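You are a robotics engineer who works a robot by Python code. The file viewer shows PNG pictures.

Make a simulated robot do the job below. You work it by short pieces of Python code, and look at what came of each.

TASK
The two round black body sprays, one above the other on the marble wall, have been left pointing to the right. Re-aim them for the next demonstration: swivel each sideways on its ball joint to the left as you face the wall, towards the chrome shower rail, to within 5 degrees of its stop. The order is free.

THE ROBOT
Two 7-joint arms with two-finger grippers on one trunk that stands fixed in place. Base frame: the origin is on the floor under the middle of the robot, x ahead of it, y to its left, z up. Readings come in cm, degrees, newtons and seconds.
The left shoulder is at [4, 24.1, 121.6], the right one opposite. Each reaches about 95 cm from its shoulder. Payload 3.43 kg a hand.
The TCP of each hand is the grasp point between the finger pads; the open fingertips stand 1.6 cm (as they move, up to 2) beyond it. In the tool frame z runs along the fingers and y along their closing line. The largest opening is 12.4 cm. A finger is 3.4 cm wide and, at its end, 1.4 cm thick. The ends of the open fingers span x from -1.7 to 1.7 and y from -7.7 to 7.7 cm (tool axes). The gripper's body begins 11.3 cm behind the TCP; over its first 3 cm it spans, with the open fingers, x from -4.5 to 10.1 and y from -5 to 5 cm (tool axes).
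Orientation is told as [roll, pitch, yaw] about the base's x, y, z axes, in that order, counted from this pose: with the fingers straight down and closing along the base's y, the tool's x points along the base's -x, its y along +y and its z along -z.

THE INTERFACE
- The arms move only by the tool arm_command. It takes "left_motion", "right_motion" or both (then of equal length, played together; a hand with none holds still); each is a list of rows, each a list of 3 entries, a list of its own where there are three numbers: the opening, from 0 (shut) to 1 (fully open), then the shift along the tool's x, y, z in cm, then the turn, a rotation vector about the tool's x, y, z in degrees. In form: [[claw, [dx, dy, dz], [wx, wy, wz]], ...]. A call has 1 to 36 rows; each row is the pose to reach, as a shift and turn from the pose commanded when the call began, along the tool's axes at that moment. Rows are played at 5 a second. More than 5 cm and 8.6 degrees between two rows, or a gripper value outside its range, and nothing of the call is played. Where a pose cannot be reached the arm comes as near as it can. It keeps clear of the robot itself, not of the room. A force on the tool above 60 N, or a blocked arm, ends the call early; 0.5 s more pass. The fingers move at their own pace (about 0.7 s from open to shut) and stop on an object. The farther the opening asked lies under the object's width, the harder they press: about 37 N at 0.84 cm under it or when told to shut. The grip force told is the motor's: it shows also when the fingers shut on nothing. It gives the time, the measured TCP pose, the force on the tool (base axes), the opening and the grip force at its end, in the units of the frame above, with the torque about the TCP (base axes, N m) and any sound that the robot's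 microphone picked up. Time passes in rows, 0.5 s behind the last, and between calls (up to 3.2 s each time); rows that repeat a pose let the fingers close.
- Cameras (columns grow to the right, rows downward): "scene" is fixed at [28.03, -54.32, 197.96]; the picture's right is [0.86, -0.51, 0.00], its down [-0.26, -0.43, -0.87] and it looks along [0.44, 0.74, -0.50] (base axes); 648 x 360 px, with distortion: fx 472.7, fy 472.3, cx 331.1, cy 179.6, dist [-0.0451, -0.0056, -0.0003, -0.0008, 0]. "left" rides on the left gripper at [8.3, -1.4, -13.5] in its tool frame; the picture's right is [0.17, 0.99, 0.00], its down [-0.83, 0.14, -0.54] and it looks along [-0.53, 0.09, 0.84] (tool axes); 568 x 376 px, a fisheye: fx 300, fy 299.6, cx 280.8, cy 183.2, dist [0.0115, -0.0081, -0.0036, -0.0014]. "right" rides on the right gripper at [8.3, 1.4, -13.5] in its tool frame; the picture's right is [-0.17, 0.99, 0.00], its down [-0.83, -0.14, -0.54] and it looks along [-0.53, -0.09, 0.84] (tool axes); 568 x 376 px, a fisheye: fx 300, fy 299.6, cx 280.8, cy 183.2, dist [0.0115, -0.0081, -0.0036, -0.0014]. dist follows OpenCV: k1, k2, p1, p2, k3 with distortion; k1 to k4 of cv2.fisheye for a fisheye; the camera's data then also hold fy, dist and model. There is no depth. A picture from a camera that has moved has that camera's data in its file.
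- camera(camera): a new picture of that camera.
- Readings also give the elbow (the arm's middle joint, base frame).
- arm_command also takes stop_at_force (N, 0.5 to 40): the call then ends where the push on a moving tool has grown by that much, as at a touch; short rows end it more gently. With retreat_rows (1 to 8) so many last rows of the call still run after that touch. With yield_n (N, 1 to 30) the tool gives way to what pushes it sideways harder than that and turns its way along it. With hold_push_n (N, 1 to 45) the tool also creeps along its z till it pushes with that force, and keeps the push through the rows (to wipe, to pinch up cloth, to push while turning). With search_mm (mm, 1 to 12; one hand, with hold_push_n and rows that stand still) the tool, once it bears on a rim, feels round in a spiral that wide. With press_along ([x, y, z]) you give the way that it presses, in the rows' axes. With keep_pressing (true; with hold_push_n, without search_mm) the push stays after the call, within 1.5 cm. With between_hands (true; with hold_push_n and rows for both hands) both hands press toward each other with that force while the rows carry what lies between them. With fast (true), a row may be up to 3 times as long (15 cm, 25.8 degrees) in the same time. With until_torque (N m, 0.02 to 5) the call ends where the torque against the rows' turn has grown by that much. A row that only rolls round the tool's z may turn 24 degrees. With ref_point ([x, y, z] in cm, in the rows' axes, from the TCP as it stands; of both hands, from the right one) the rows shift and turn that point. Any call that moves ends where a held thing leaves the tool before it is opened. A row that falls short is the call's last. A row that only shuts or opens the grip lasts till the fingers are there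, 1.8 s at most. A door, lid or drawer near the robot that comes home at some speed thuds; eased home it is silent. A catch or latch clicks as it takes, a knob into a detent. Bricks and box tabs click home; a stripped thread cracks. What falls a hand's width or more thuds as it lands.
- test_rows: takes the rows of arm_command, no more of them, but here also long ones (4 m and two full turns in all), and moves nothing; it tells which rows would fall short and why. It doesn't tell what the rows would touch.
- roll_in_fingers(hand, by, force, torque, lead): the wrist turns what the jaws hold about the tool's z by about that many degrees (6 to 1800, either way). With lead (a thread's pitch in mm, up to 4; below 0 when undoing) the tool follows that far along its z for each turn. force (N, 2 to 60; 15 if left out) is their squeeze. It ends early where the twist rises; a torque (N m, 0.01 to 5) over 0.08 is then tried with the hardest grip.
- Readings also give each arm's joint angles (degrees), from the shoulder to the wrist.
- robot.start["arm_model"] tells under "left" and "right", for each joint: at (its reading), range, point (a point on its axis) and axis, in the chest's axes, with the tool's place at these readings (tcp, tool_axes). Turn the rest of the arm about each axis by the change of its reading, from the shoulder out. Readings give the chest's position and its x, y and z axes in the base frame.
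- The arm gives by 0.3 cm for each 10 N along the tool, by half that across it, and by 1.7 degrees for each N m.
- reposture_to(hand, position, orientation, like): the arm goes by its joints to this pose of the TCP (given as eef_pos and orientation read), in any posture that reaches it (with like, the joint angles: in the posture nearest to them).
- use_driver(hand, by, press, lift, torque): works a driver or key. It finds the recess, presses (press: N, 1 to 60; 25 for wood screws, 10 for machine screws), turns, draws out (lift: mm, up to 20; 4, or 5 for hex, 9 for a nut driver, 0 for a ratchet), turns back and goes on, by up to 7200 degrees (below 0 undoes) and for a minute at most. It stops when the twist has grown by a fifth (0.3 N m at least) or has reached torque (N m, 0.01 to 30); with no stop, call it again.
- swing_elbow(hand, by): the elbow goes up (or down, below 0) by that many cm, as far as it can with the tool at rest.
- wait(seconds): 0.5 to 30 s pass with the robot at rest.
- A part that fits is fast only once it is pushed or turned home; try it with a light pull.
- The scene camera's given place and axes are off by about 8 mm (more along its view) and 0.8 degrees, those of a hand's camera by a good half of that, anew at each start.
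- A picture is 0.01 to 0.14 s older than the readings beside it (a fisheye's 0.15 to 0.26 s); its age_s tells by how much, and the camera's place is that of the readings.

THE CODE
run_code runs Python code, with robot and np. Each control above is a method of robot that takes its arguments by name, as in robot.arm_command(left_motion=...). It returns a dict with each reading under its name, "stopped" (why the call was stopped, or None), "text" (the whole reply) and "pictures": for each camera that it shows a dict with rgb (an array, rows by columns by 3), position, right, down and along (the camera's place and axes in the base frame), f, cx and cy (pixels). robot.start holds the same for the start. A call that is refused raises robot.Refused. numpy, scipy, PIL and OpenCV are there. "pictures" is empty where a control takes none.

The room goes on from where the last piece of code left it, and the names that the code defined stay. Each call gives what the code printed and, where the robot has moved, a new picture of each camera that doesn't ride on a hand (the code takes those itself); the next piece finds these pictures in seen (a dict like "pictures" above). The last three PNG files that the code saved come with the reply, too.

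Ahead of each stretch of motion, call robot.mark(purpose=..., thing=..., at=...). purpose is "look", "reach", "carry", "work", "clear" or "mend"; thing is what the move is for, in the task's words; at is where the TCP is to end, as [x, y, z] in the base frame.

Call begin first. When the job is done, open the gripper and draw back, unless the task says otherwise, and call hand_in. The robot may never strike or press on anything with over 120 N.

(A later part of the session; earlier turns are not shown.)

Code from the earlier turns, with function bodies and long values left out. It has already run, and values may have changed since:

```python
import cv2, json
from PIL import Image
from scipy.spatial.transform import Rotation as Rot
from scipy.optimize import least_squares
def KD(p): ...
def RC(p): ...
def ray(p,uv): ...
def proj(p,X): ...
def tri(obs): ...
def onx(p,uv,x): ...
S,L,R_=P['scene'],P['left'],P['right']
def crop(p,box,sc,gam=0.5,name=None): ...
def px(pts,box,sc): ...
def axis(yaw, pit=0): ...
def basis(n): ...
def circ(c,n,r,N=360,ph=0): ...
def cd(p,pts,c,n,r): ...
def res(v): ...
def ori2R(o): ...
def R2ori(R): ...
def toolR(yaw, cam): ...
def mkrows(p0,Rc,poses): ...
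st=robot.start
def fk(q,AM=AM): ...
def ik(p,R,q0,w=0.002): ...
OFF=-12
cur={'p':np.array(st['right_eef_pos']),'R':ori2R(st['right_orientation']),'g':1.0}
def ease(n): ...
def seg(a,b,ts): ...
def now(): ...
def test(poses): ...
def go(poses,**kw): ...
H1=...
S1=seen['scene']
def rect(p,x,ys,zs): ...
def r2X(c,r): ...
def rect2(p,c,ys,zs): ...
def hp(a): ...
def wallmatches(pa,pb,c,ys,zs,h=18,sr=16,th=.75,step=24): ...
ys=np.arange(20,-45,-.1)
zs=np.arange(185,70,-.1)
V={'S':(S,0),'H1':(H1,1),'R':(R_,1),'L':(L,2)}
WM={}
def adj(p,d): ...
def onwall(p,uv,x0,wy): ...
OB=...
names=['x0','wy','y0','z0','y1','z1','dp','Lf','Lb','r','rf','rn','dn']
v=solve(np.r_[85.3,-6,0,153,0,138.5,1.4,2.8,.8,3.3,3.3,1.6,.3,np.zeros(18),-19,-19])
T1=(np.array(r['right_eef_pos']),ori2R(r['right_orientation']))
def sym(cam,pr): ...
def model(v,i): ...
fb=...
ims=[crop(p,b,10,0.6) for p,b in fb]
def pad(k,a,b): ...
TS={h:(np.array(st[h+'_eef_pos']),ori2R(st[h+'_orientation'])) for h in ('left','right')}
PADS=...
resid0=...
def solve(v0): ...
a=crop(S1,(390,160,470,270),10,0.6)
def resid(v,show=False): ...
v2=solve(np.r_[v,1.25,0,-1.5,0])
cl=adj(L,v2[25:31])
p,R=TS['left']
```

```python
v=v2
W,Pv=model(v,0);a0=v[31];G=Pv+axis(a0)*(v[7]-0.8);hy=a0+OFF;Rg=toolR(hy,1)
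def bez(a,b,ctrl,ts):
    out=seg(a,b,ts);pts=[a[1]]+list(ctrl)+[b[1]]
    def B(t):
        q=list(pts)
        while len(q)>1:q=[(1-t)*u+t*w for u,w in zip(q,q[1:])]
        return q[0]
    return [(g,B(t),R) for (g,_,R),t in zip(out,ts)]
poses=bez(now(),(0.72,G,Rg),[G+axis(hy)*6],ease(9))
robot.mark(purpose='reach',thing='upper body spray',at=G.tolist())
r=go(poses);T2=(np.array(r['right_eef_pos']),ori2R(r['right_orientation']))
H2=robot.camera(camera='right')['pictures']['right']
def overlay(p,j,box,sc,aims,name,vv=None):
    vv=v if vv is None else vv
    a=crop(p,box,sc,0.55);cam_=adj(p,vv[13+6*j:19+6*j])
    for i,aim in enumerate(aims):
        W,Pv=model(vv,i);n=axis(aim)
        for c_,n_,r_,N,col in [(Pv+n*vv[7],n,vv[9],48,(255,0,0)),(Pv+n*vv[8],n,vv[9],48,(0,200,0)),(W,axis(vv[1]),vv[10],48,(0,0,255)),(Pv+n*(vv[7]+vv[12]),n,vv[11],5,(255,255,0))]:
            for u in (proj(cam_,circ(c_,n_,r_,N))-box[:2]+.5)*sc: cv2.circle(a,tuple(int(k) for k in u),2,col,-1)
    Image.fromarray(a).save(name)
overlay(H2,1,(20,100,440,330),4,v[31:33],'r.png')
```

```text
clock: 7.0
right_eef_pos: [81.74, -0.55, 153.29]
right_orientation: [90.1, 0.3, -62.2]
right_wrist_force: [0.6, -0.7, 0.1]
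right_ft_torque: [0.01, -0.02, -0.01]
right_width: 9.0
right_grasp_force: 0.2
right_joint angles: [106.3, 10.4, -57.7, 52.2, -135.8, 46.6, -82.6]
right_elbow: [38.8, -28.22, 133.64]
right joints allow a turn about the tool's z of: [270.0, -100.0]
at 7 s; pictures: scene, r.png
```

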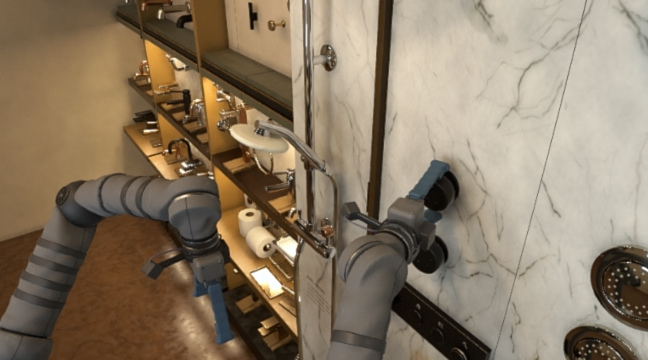

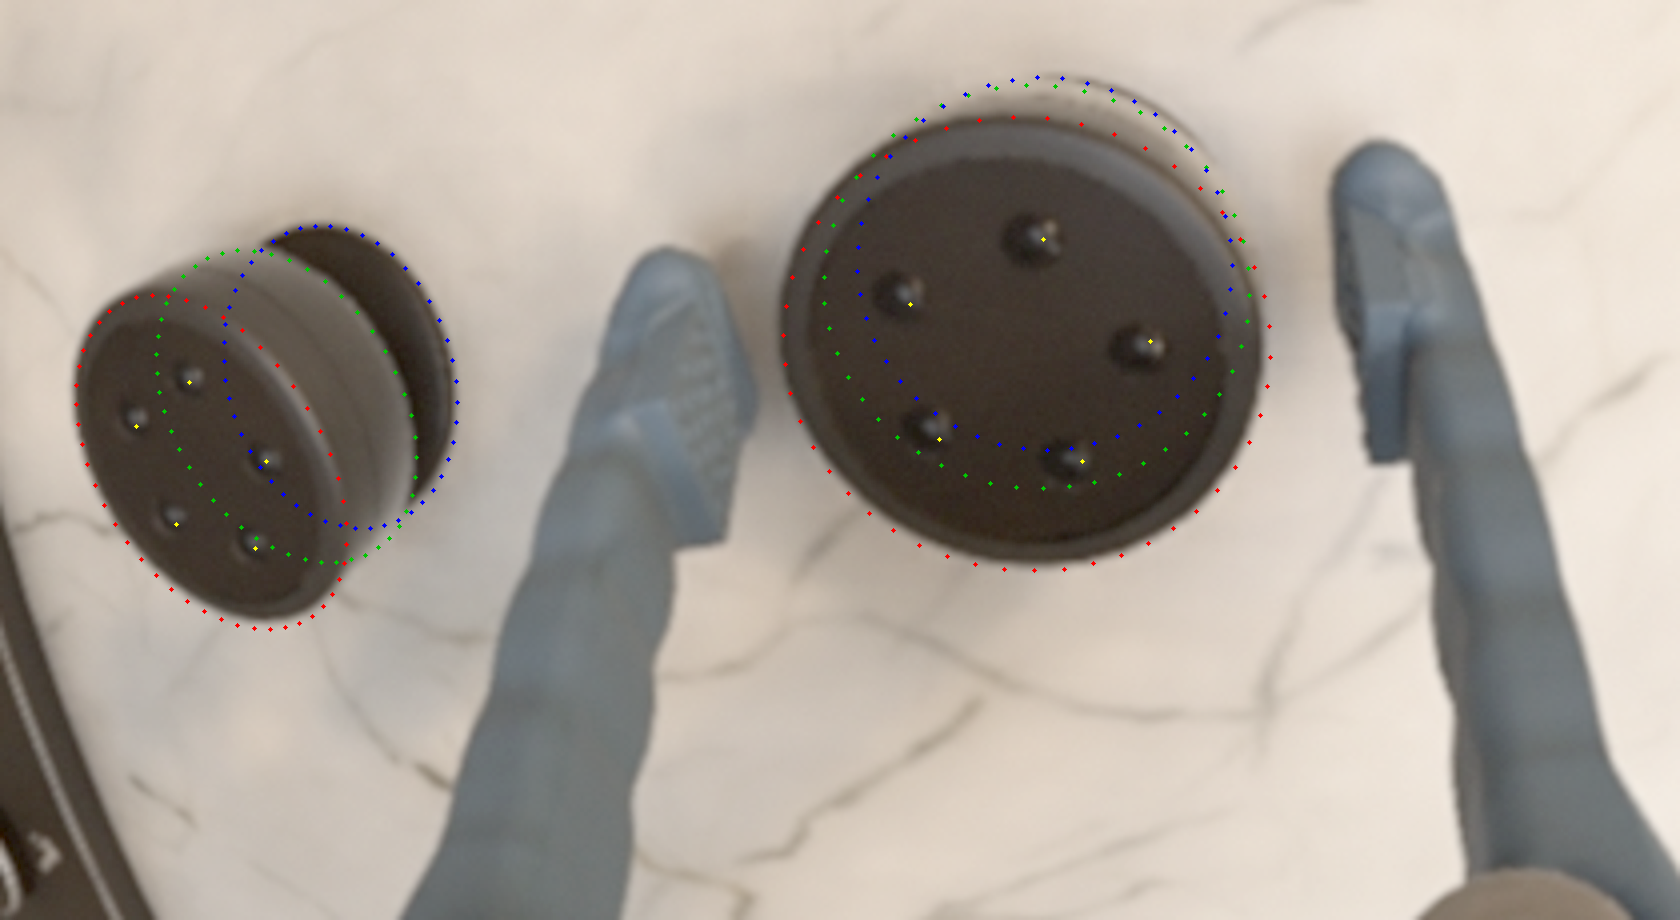

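```python
bx=(20,100,440,330)
V['H2']=(H2,1)
OB+=[('H2',0,0,'noz',px([(1138,348),(1070,462),(929,426),(901,296),(1033,239)],bx,4)),
     ('H2',1,1,'noz',px([(265,460),(250,542),(173,516),(135,418),(190,379)],bx,4)),
     ('H2',0,0,'front',px([(1010,113),(1264,345),(1030,564),(780,330),(850,488),(1212,487),(830,200)],bx,4)),
     ('H2',1,1,'front',px([(75,385),(105,308),(128,541),(265,622),(320,597)],bx,4)),
     ('H2',1,1,'back',px([(278,252),(343,293),(386,352),(413,440)],bx,4)),
     ('H2',1,1,'fl',px([(320,224),(393,253),(440,320),(457,400),(440,475)],bx,4))]
c=np.array([np.tan(np.radians(v[1])),v[0]])
WM['H1','H2']=wallmatches(H1,H2,c,ys,zs,th=.85);WM['S','H2']=wallmatches(S,H2,c,ys,zs,th=.8);print(len(WM['H1','H2']),len(WM['S','H2']))
v=solve(v)
```

```text
33 36
S H1 0.32
R L 0.15
R H1 0.16
L H1 0.07
L S 0.52
H1 H2 0.8
S H2 0.55
S 0 noz 0.47; S 0 front 0.55; S 0 back 0.4; S 0 fl 0.46; H1 0 noz 0.5; S 1 noz 0.29; S 1 front 0.22; S 1 back 0.36; S 1 fl 0.31; H1 1 noz 0.43; H1 0 front 0.49; H1 1 front 0.39; H1 1 back 0.41; H1 1 fl 0.29; H2 0 noz 1.24; H2 1 noz 0.52; H2 0 front 0.95; H2 1 front 0.43; H2 1 back 0.14; H2 1 fl 0.31; pad H1 [ 0.  -1.4 -0.1 -1.5  0.1  0.2 -0.  -0.6]
pad R [-0.5 -0.2  0.3  0.3  0.9  2.   0.6  1.6]
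pad L [ 0.2 -0.2  0.  -0.2 -0.3  0.2 -1.   0.4]
padS [-0.3 -1.2 -0.6 -2.2]

{'x0': (85.74, 0.1), 'wy': (-5.12, 0.09), 'y0': (0.48, 0.06), 'z0': (153.15, 0.02), 'y1': (0.44, 0.05), 'z1': (138.3, 0.03), 'dp': (0.76, 0.22), 'Lf': (3.71, 0.22), 'Lb': (1.17, 0.22), 'r': (3.29, 0.01), 'rf': (3.21, 0.02), 'rn': (1.69, 0.01), 'dn': (-0.05, 0.04)}
[[-0.16 -0.81  0.79 -0.21  0.11 -0.44]
 [ 0.6  -0.58 -0.36 -0.26 -0.95 -0.46]
 [ 0.54  0.16 -0.07  0.08  0.17 -0.2 ]]
aims [-15.6 -15.1] [0.7 0.6] pad [ 1.22 -0.6  -1.85 -0.27]
[ 85.7    0.48 153.15] [ 81.37  -0.58 153.15]
[ 85.7    0.44 138.3 ] [ 81.37  -0.6  138.3 ]
at 7 s; pictures: none, as the robot has not moved
```

```python
r=go([(0.42,cur['p'],cur['R'])]*2)
H3=robot.camera(camera='right')['pictures']['right'];overlay(H3,1,bx,4,v[31:33],'r.png')
```

```text
clock: 8.4
right_eef_pos: [81.61, -0.52, 153.5]
right_orientation: [90.3, 0.2, -62.0]
right_wrist_force: [2.4, 1.4, 3.9]
right_mean force: [0.36, 0.26, 1.21]
right_ft_torque: [0.13, -0.04, 0.03]
right_width: 6.48
right_grasp_force: 37.0
right_joint angles: [106.3, 10.4, -57.6, 52.2, -135.8, 46.5, -82.5]
right_elbow: [38.8, -28.22, 133.64]
right joints allow a turn about the tool's z of: [270.0, -100.0]
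at 8 s; pictures: scene, r.png
```

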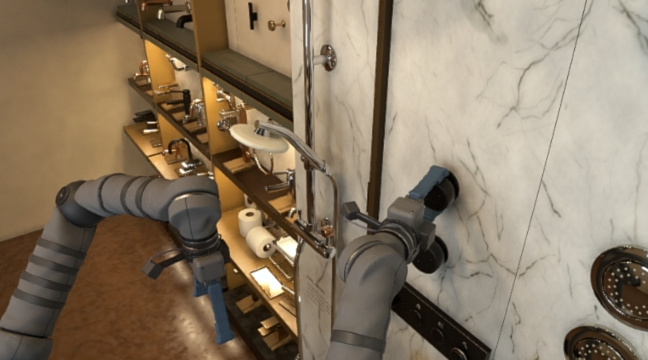

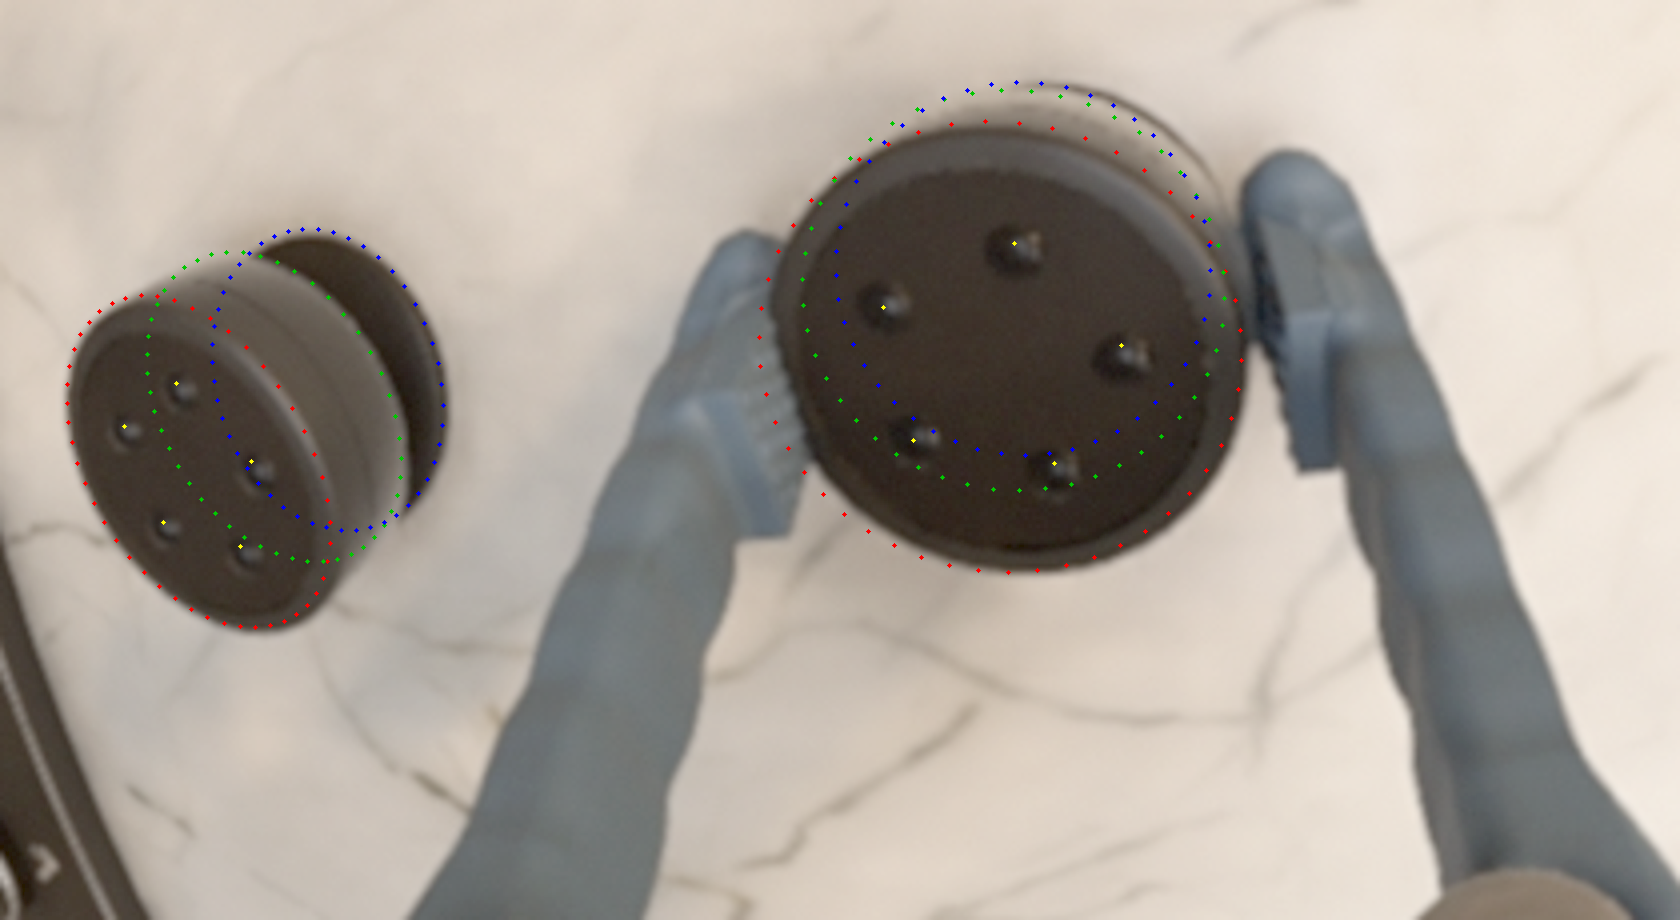

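```python
PV=np.array([84.35,0.3,153.27])
def arc(Pv,degs,g=None):
    out=[]
    for d in degs:
        Q=Rot.from_euler('z',-d,degrees=True).as_matrix();out.append((cur['g'] if g is None else g,Pv+Q@(cur['p']-Pv),Q@cur['R']))
    return out
poses=arc(PV,np.linspace(0,22,9)[1:]);print(test(poses))
robot.mark(purpose='work',thing='upper body spray',at=poses[-1][1].tolist())
r=go(poses,stop_at_force=22)
H4=robot.camera(camera='right')['pictures']['right'];overlay(H4,1,bx,4,[v[31]+22,v[32]],'r.png')
```

```text
every row is in reach
clock: 10.6
right_eef_pos: [81.78, -0.01, 153.32]
right_orientation: [90.0, 1.4, -84.3]
right_wrist_force: [4.3, -4.7, 6.0]
right_ft_torque: [0.71, 0.07, 0.03]
right_width: 6.42
right_grasp_force: 37.4
right_joint angles: [116.3, 4.6, -79.4, 51.0, -159.7, 60.2, -48.5]
right_elbow: [36.97, -23.91, 138.26]
right joints allow a turn about the tool's z of: [220.0, -150.0]
at 11 s; pictures: scene, r.png
```

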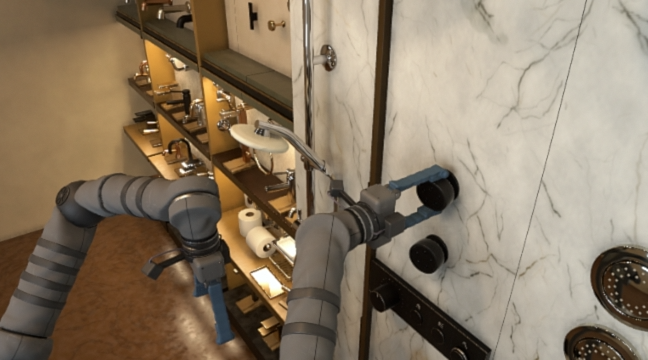

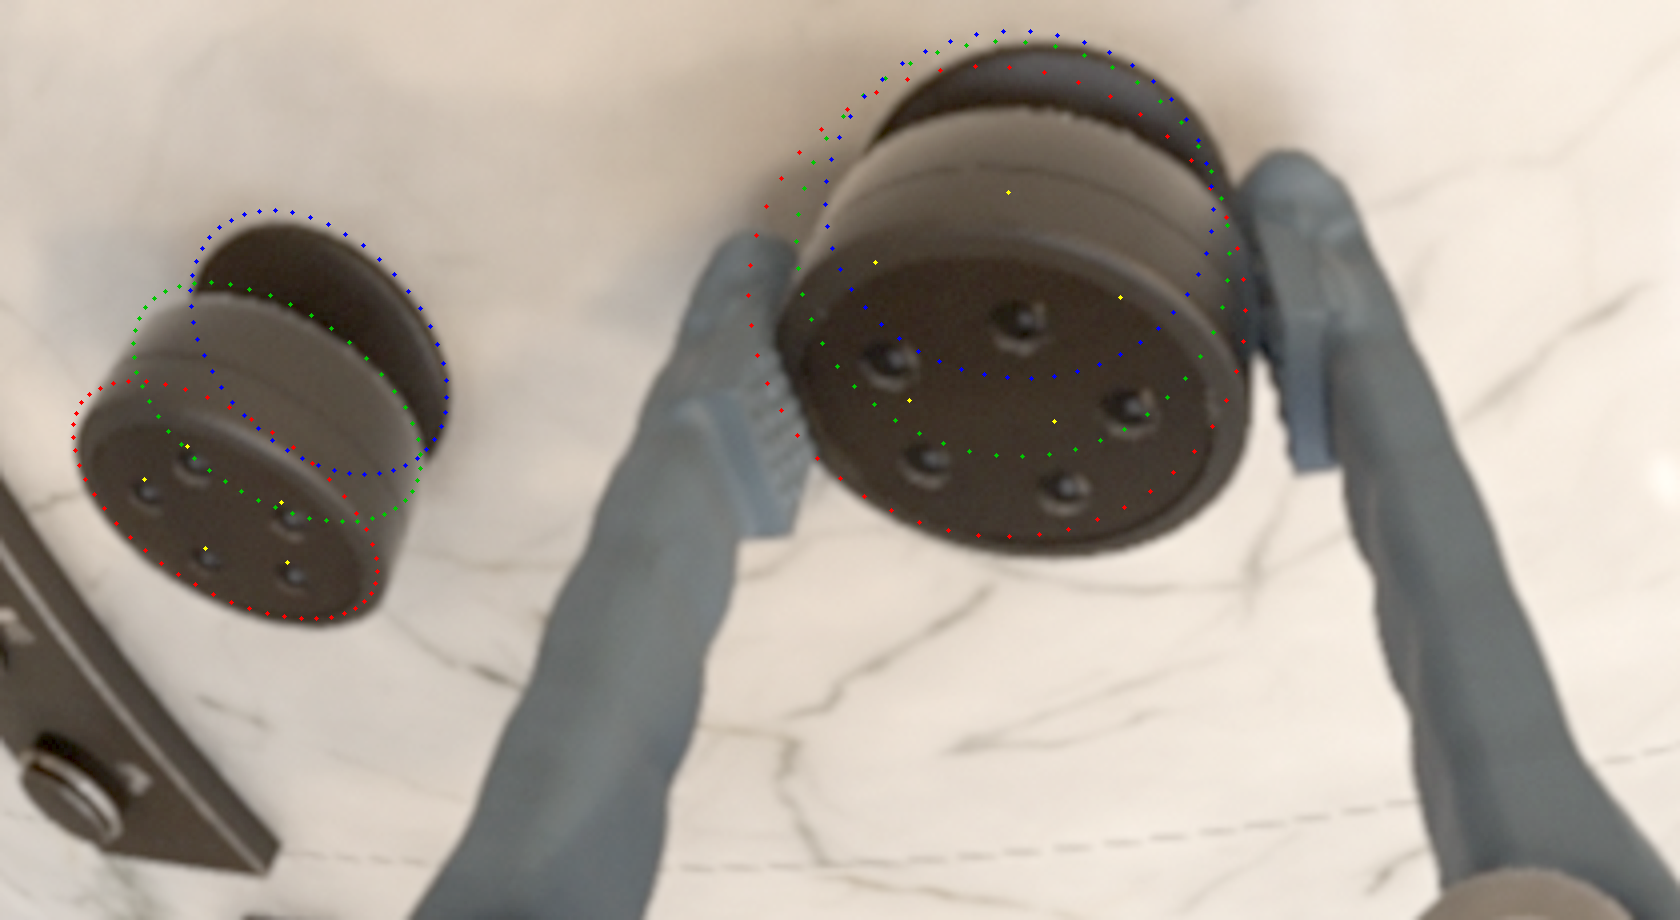

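```python
rr=robot.camera(camera='right');print(rr['text']);H5=rr['pictures']['right']
print(cur['p'],R2ori(cur['R']))
b3=(190,100,360,250)
crop(H5,b3,7,0.45,'a.png');crop(H3,b3,7,0.45,'b.png');S4=seen['scene']
Image.fromarray(np.hstack([crop(S,(385,155,470,235),10,0.5),crop(S4,(385,155,470,235),10,0.5)])).save('c.png')
def locate(p):
    c=np.array([np.tan(np.radians(v[1])),v[0]]);p=adj(p,v[19:25]);XS=[];U=[]
    for ref in (adj(S,v[13:19]),adj(H1,v[19:25])):
        w=wallmatches(ref,p,c,np.arange(20,-35,-.1),np.arange(180,120,-.1),th=.8,step=16)
        if len(w): XS.append(onwall(ref,w[:,0],v[0],v[1]));U.append(w[:,1])
    XS=np.vstack(XS);U=np.vstack(U)
    f=least_squares(lambda d:np.r_[(proj(adj(p,d),XS)-U).ravel()/.5,d/.4],np.zeros(6),loss='soft_l1')
    print('locate',len(U),f.x.round(2),np.median(abs(f.fun)).round(2));return adj(p,f.x)
C2,C3,C5=locate(H2),locate(H3),locate(H5)
def facefit(C,pts,i=0):
    W,Pv=model(v,i)
    f=least_squares(lambda u:(proj(C,circ(u[:3],axis(u[3],u[4]),v[11],5,np.radians(u[5])))-pts).ravel(),np.r_[Pv+axis(-5)*3.7,-5,0,0]);print('face',f.x.round(2),np.std(f.fun).round(2));return f.x
facefit(C2,px([(1138,348),(1070,462),(929,426),(901,296),(1033,239)],bx,4))
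facefit(C3,px([(1120,358),(1051,470),(913,436),(884,305),(1015,250)],bx,4))
facefit(C5,px([(1128,410),(1064,492),(927,463),(889,362),(1019,324)],bx,4))
facefit(C5,px([(290,519),(292,578),(205,561),(146,493),(193,463)],bx,4),1)
```

```text
taken
[ 81.61170931   0.46173523 153.27447825] [ 90.           0.         -84.15703979]
locate 130 [-0.03  0.1  -0.04  0.24  0.12 -0.22] 0.42
locate 128 [-0.16 -0.02  0.06 -0.03  0.02  0.13] 0.42
locate 180 [-0.25 -0.06 -0.04  0.17  0.38  0.03] 0.26
face [ 81.18  -0.58 153.14 -17.8   -8.2    0.57] 0.24
face [ 81.3   -0.57 153.   -17.29  -7.84   1.15] 0.11
face [ 81.12  -0.39 152.93 -14.22  -9.83   0.23] 0.19
face [ 81.14  -0.58 138.57 -16.27   0.43   2.31] 0.09
at 11 s; pictures: a.png, b.png, c.png
```

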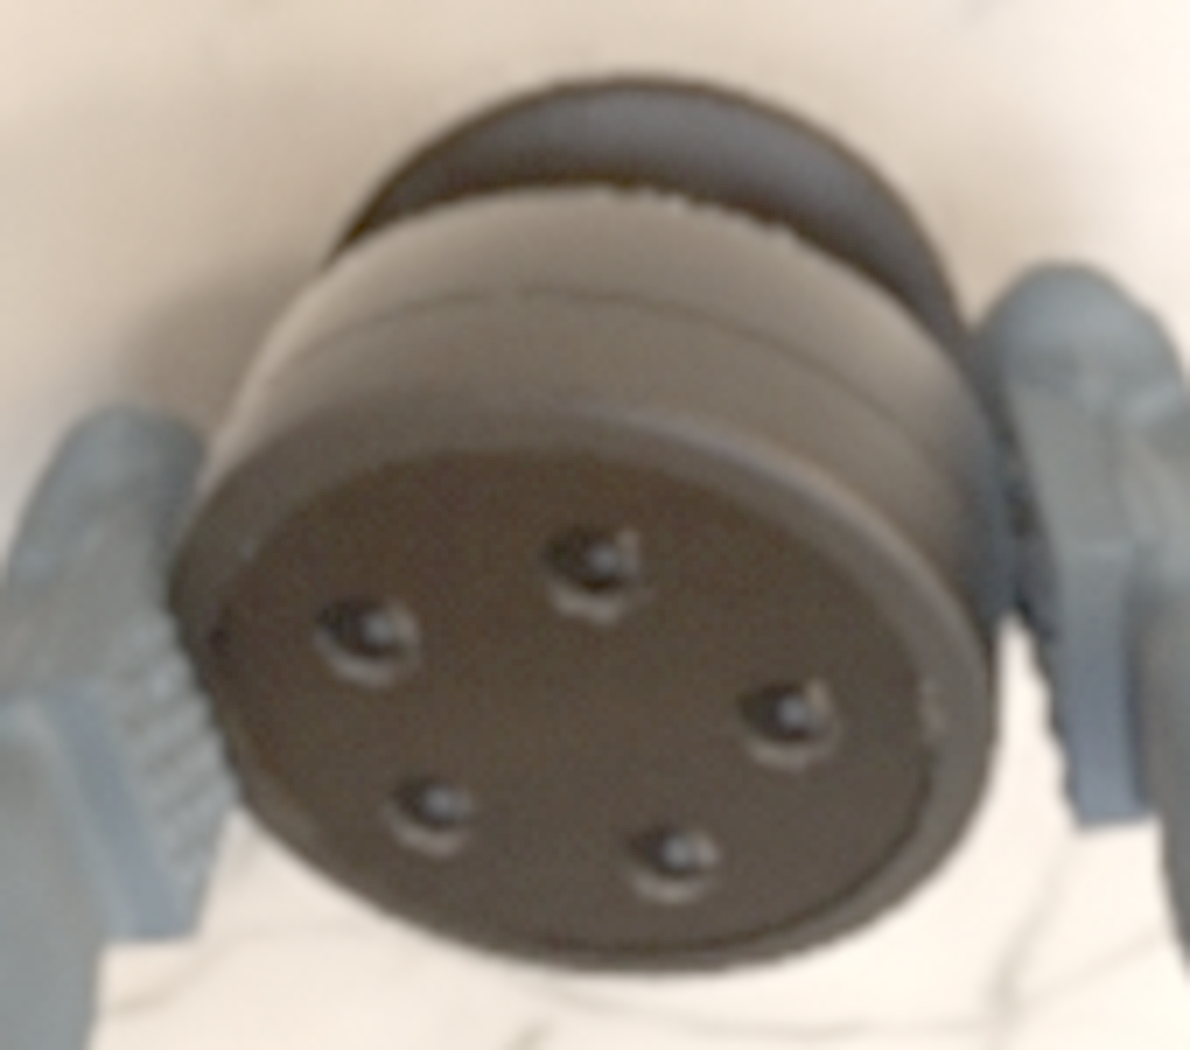

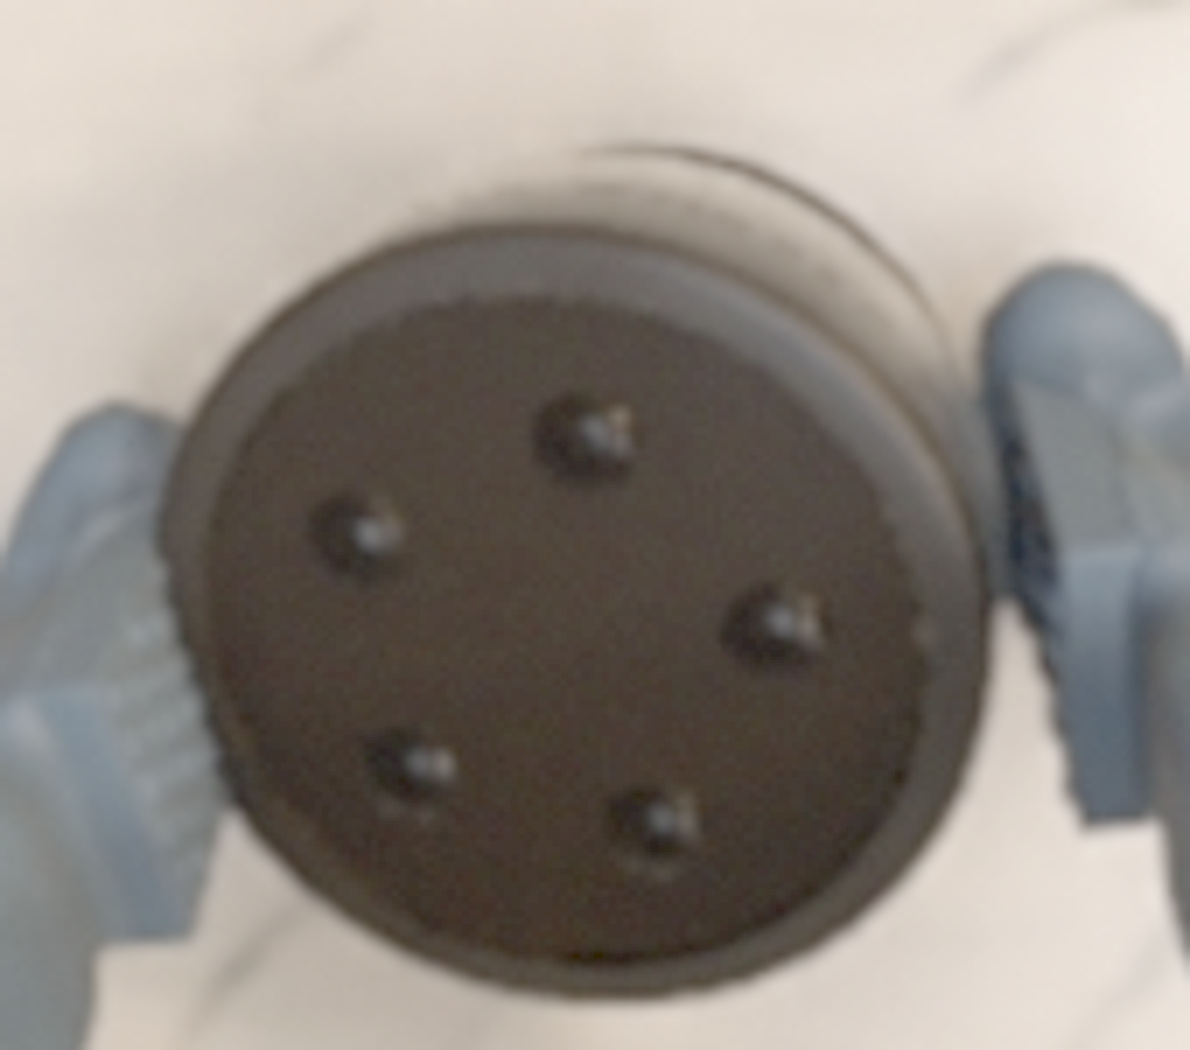

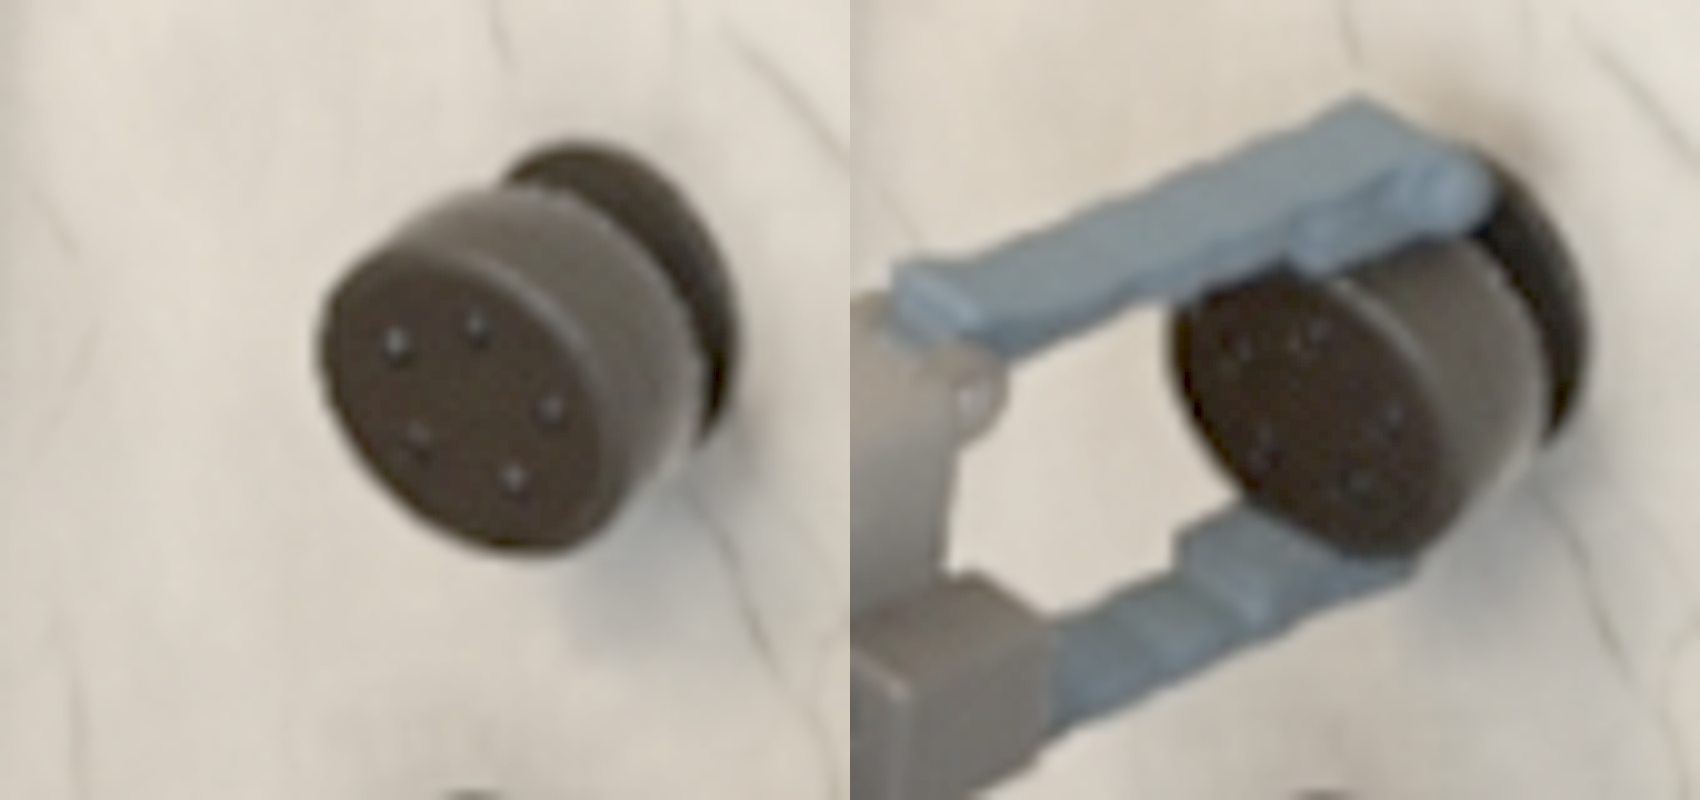

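```python
for q in ([106.3, 10.4, -57.7, 52.2, -135.8, 46.6, -82.6],[106.3, 10.4, -57.6, 52.2, -135.8, 46.5, -82.5],r['right_joint angles']):
    a,b,_=fk(np.array(q));print(a.round(2),R2ori(b).round(1))
b4=(25,145,145,265);crop(H5,b4,8,0.45,'a.png')
```

```text
[ 81.73  -0.58 153.37] [ 90.1   0.1 -62.2]
[ 81.71  -0.59 153.47] [ 90.2   0.3 -62.1]
[ 8.1700e+01 -2.0000e-02  1.5352e+02] [ 90.    1.3 -84.2]
at 11 s; pictures: a.png
```

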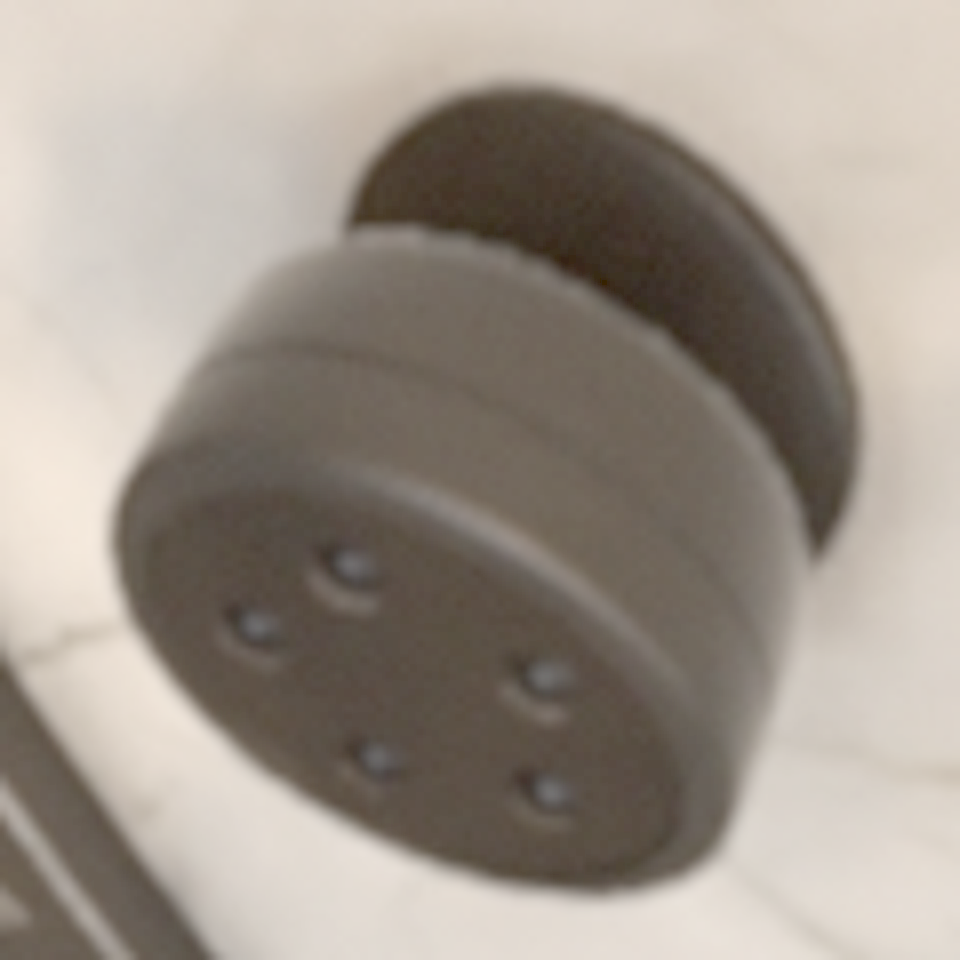

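```python
tgt=(cur['g'],np.array([81.72,1.75,153.35]),toolR(-1,1))
poses=seg(now(),tgt,np.linspace(0,1,7)[1:]);print(test(poses))
robot.mark(purpose='work',thing='upper body spray',at=tgt[1].tolist())
r=go(poses,stop_at_force=15)
H6=robot.camera(camera='right')['pictures']['right'];crop(H6,b3,7,0.45,'a.png')
Image.fromarray(np.hstack([crop(S,(385,155,470,235),10,0.5),crop(robot.camera(camera='scene')['pictures']['scene'],(385,155,470,235),10,0.5)])).save('c.png')
```

```text
every row is in reach
clock: 12.3
right_eef_pos: [81.59, 0.37, 153.4]
right_orientation: [89.4, 1.0, -88.5]
right_wrist_force: [-1.0, -2.1, 1.3]
right_ft_torque: [-0.07, 0.08, 0.09]
right_width: 6.42
right_grasp_force: 37.2
right_joint angles: [120.6, 1.7, -88.8, 47.5, -155.9, 61.6, -43.7]
right_elbow: [35.78, -22.0, 140.42]
right joints allow a turn about the tool's z of: [220.0, -150.0]
stopped in row 6 (right hand): the force on the tool changed by as much as was asked; the commanded pose now lies on the row's line, as far along as the tool got
at 12 s; pictures: scene, a.png, c.png
```

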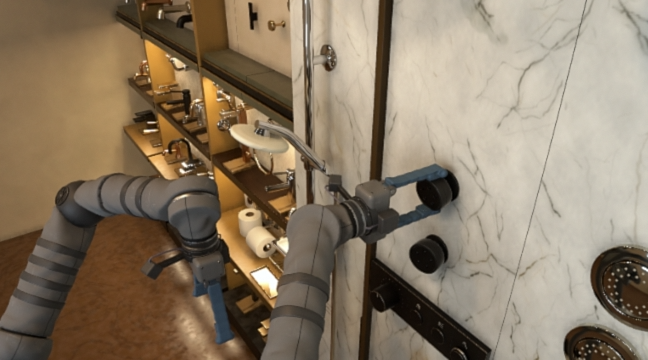

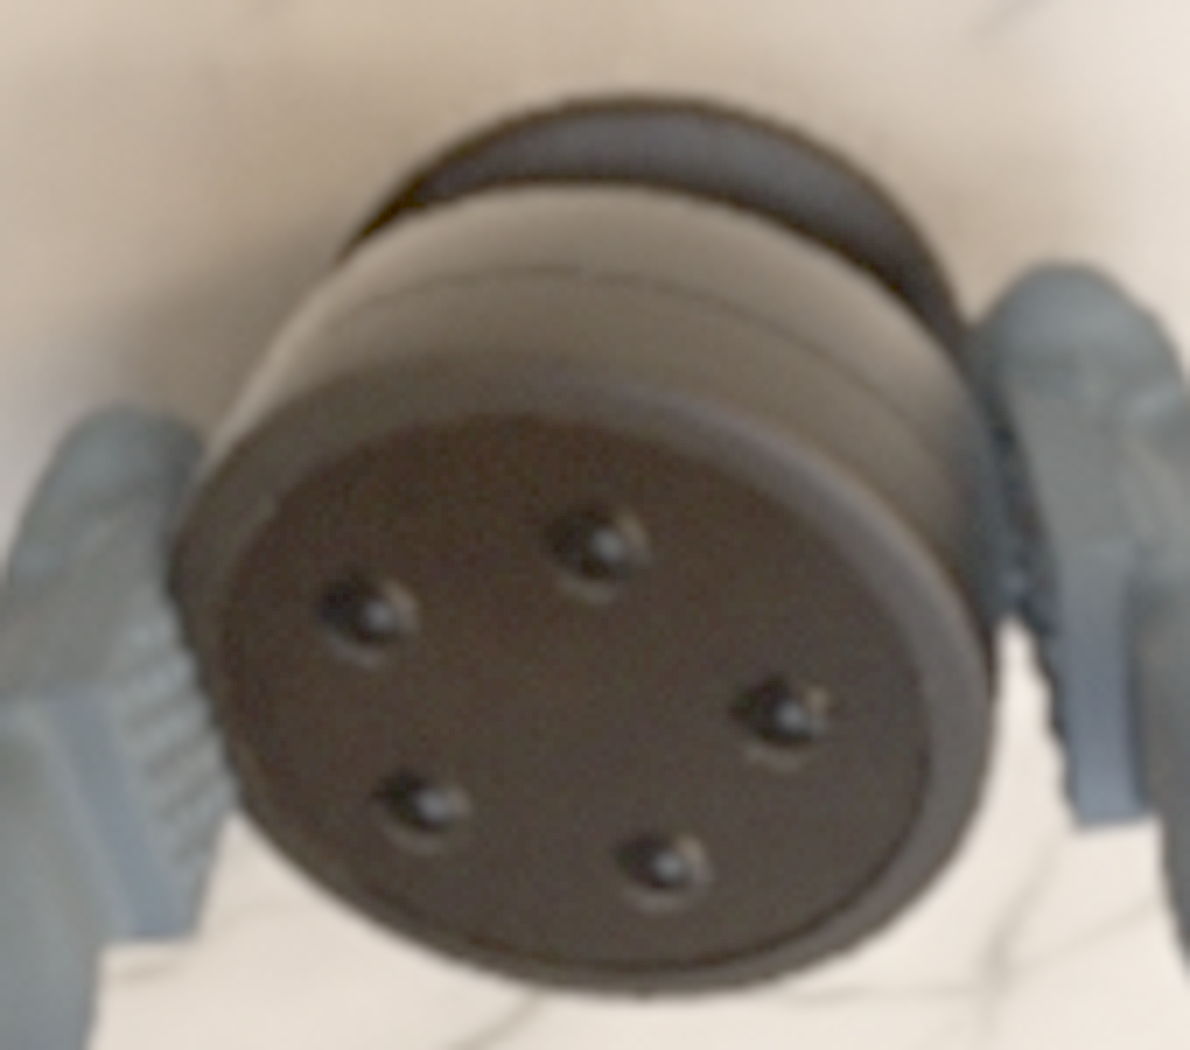

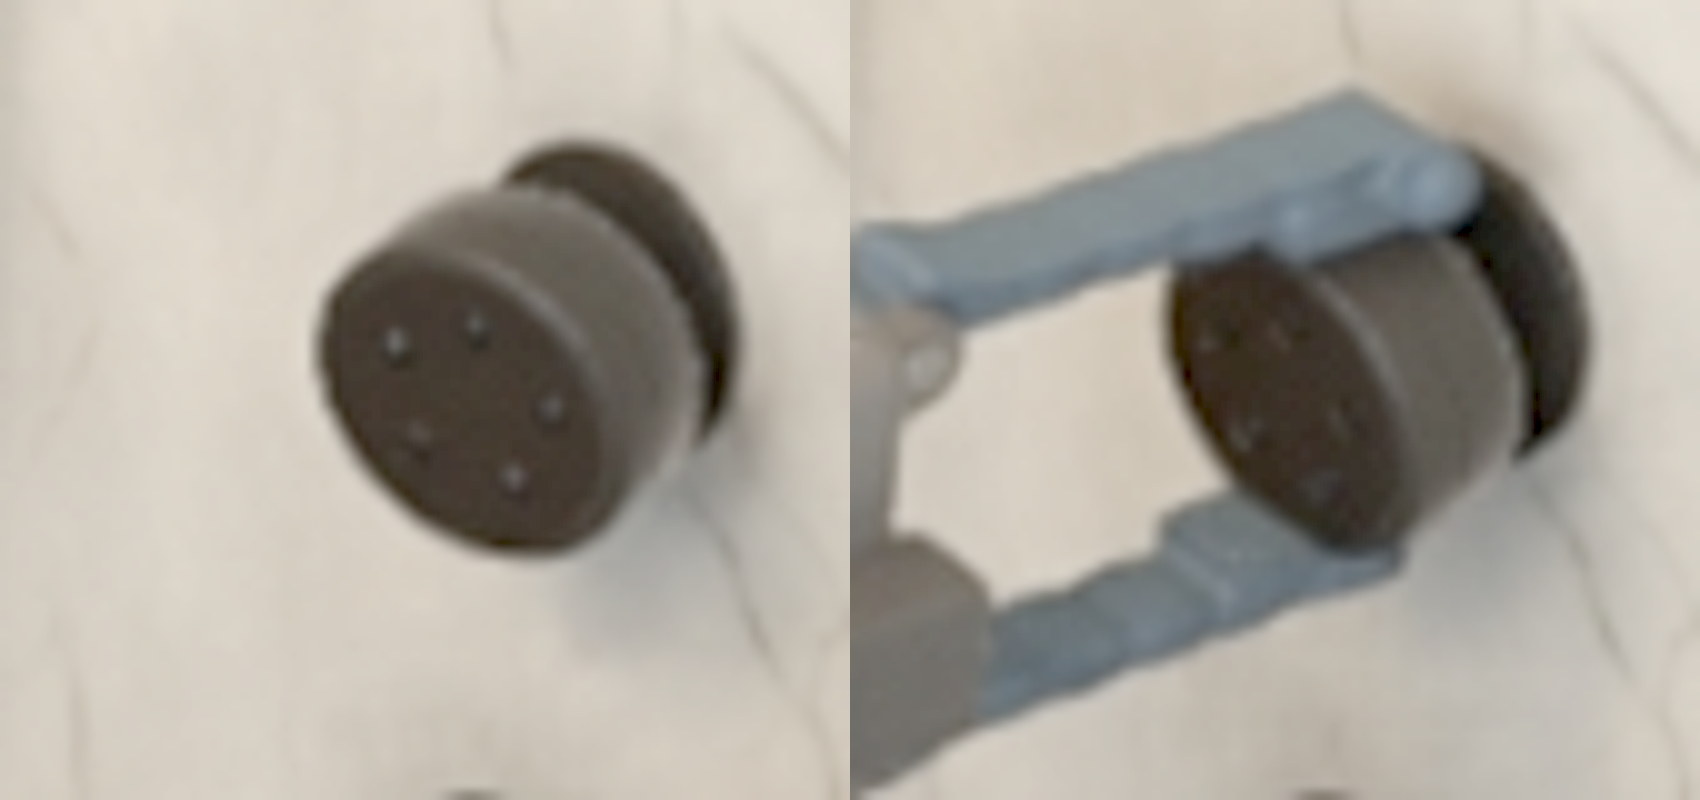

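```python
C6=locate(H6)
facefit(C5,px([(787,716),(672,858),(432,810),(366,634),(593,566)],b3,7))
facefit(C6,px([(783,714),(658,863),(420,802),(364,612),(596,547)],b3,7))
```

```text
locate 169 [-0.25 -0.3  -0.15 -0.31  0.49  0.06] 0.33
face [ 81.07  -0.35 152.94 -14.8   -9.36   0.24] 0.11
face [ 81.     0.23 152.95  -6.03  -9.72   2.44] 0.12
at 12 s; pictures: none, as the robot has not moved
```

```python
tgt=(cur['g'],np.array([81.75,2.4,153.42]),toolR(9,1))
poses=seg(now(),tgt,[.2,.36,.5,.6,.7,.8,.9,1]);t=test(poses);print(t)
if t.startswith('every'):
    robot.mark(purpose='work',thing='upper body spray',at=tgt[1].tolist())
    r=go(poses,stop_at_force=32)
    H7=robot.camera(camera='right')['pictures']['right'];crop(H7,b3,7,0.45,'a.png')
    Image.fromarray(np.hstack([crop(S,(385,155,470,235),10,0.5),crop(robot.camera(camera='scene')['pictures']['scene'],(385,155,470,235),10,0.5)])).save('c.png')
```

```text
every row is in reach
clock: 14.4
right_eef_pos: [81.84, 1.02, 153.42]
right_orientation: [89.6, 0.7, -99.7]
right_wrist_force: [0.7, -18.5, 4.5]
right_ft_torque: [0.64, 0.81, -0.1]
right_width: 6.42
right_grasp_force: 36.7
right_joint angles: [125.8, -11.3, -107.9, 30.8, -144.4, 64.1, -39.3]
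right_elbow: [33.3, -14.03, 141.11]
right joints allow a turn about the tool's z of: [210.0, -140.0]
at 14 s; pictures: scene, a.png, c.png
```

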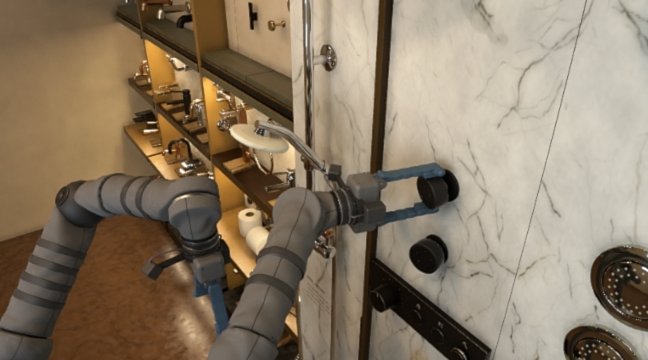

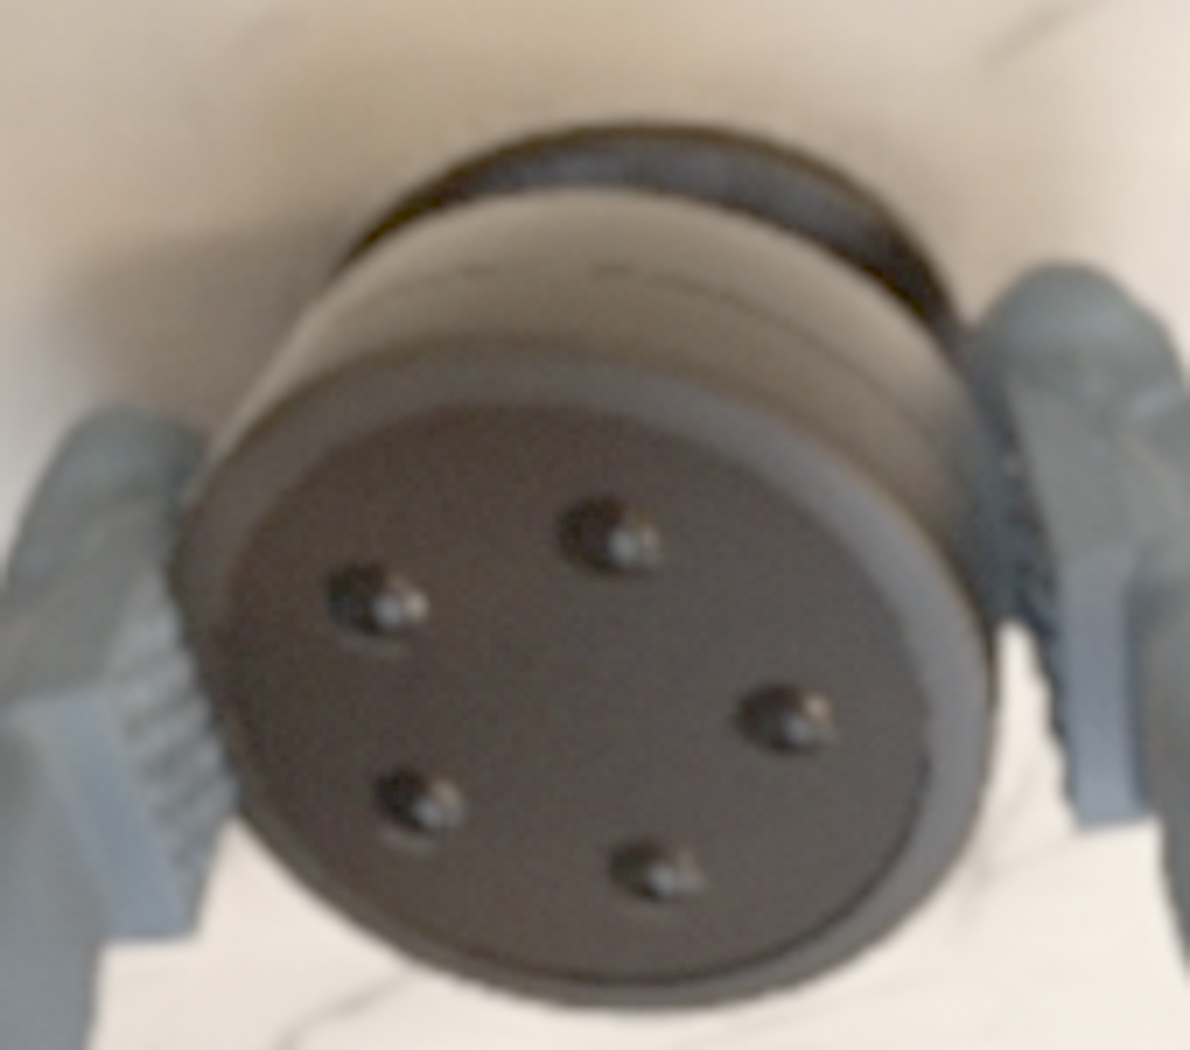

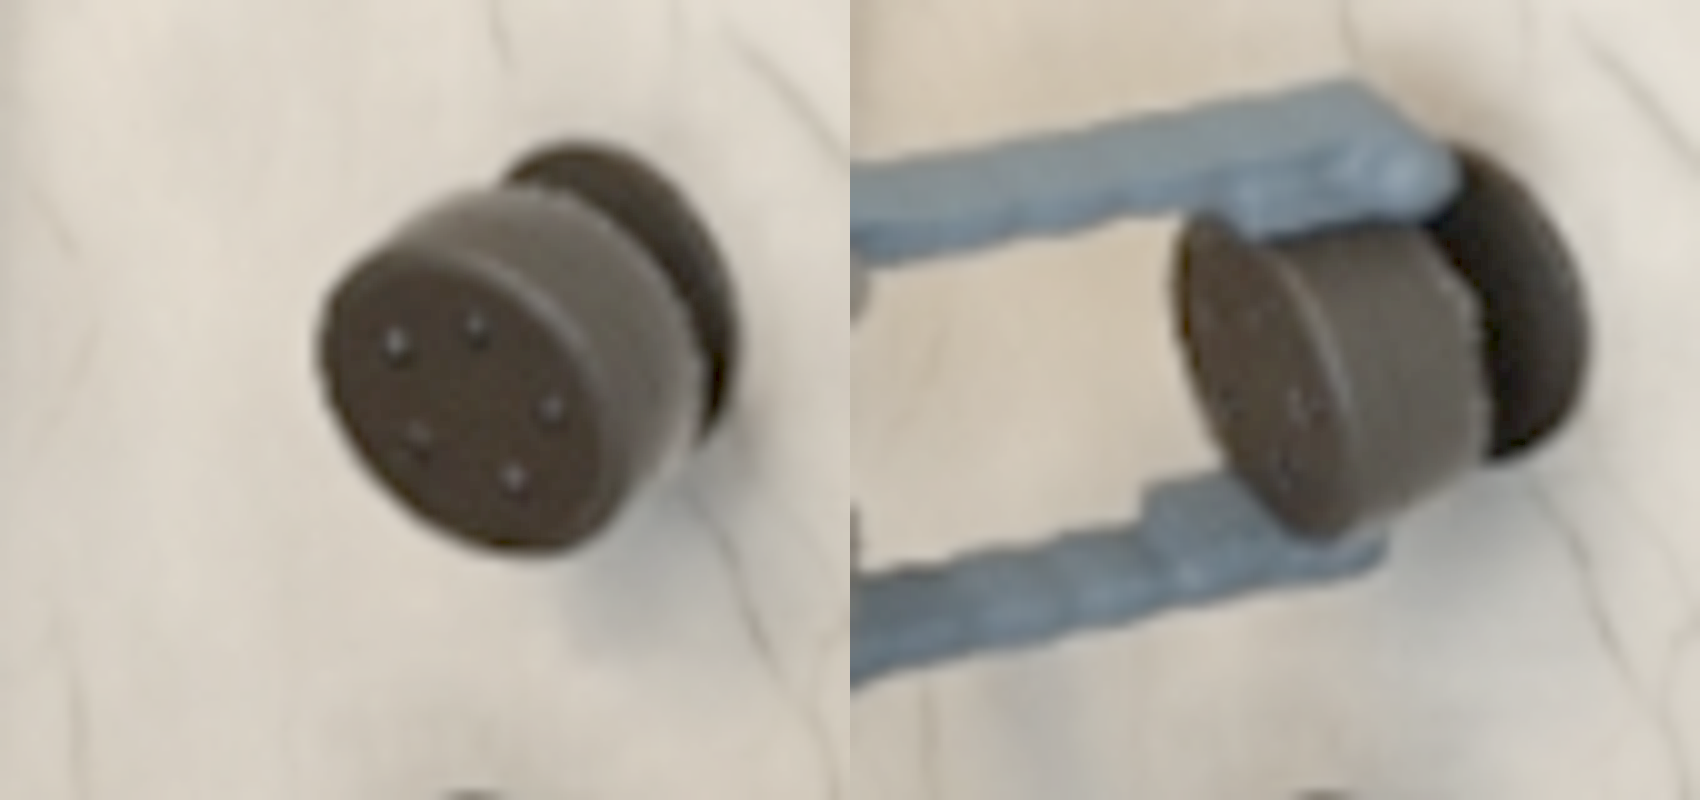

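```python
C7=locate(H7);facefit(C7,px([(785,718),(654,871),(418,801),(372,602),(607,537)],b3,7))
tgt=(cur['g'],np.array([81.9,3.2,153.45]),toolR(9,1))
poses=seg(now(),tgt,[.25,.5,.75,1]);t=test(poses);print(t)
def look(box=(385,155,470,235)):
    H=robot.camera(camera='right')['pictures']['right'];crop(H,b3,7,0.45,'a.png');Sn=robot.camera(camera='scene')['pictures']['scene']
    Image.fromarray(np.hstack([crop(S,box,10,0.5),crop(Sn,box,10,0.5)])).save('c.png');return H,Sn
if t.startswith('every'):
    robot.mark(purpose='work',thing='upper body spray',at=tgt[1].tolist())
    r=go(poses,stop_at_force=20);H8,S8=look()
```

```text
locate 135 [-0.3  -0.13  0.03  0.51  0.28  0.1 ] 0.3
face [ 81.13   0.94 152.94   8.23 -10.28   3.98] 0.08
every row is in reach
clock: 15.8
right_eef_pos: [81.91, 1.13, 153.46]
right_orientation: [90.1, -0.3, -100.5]
right_wrist_force: [-8.8, -29.7, 0.7]
right_ft_torque: [0.03, 0.56, -0.32]
right_width: 6.42
right_grasp_force: 36.4
right_joint angles: [124.9, -13.6, -108.2, 26.9, -144.4, 63.8, -41.0]
right_elbow: [33.05, -12.6, 140.73]
right joints allow a turn about the tool's z of: [210.0, -130.0]
at 16 s; pictures: scene, a.png, c.png
```

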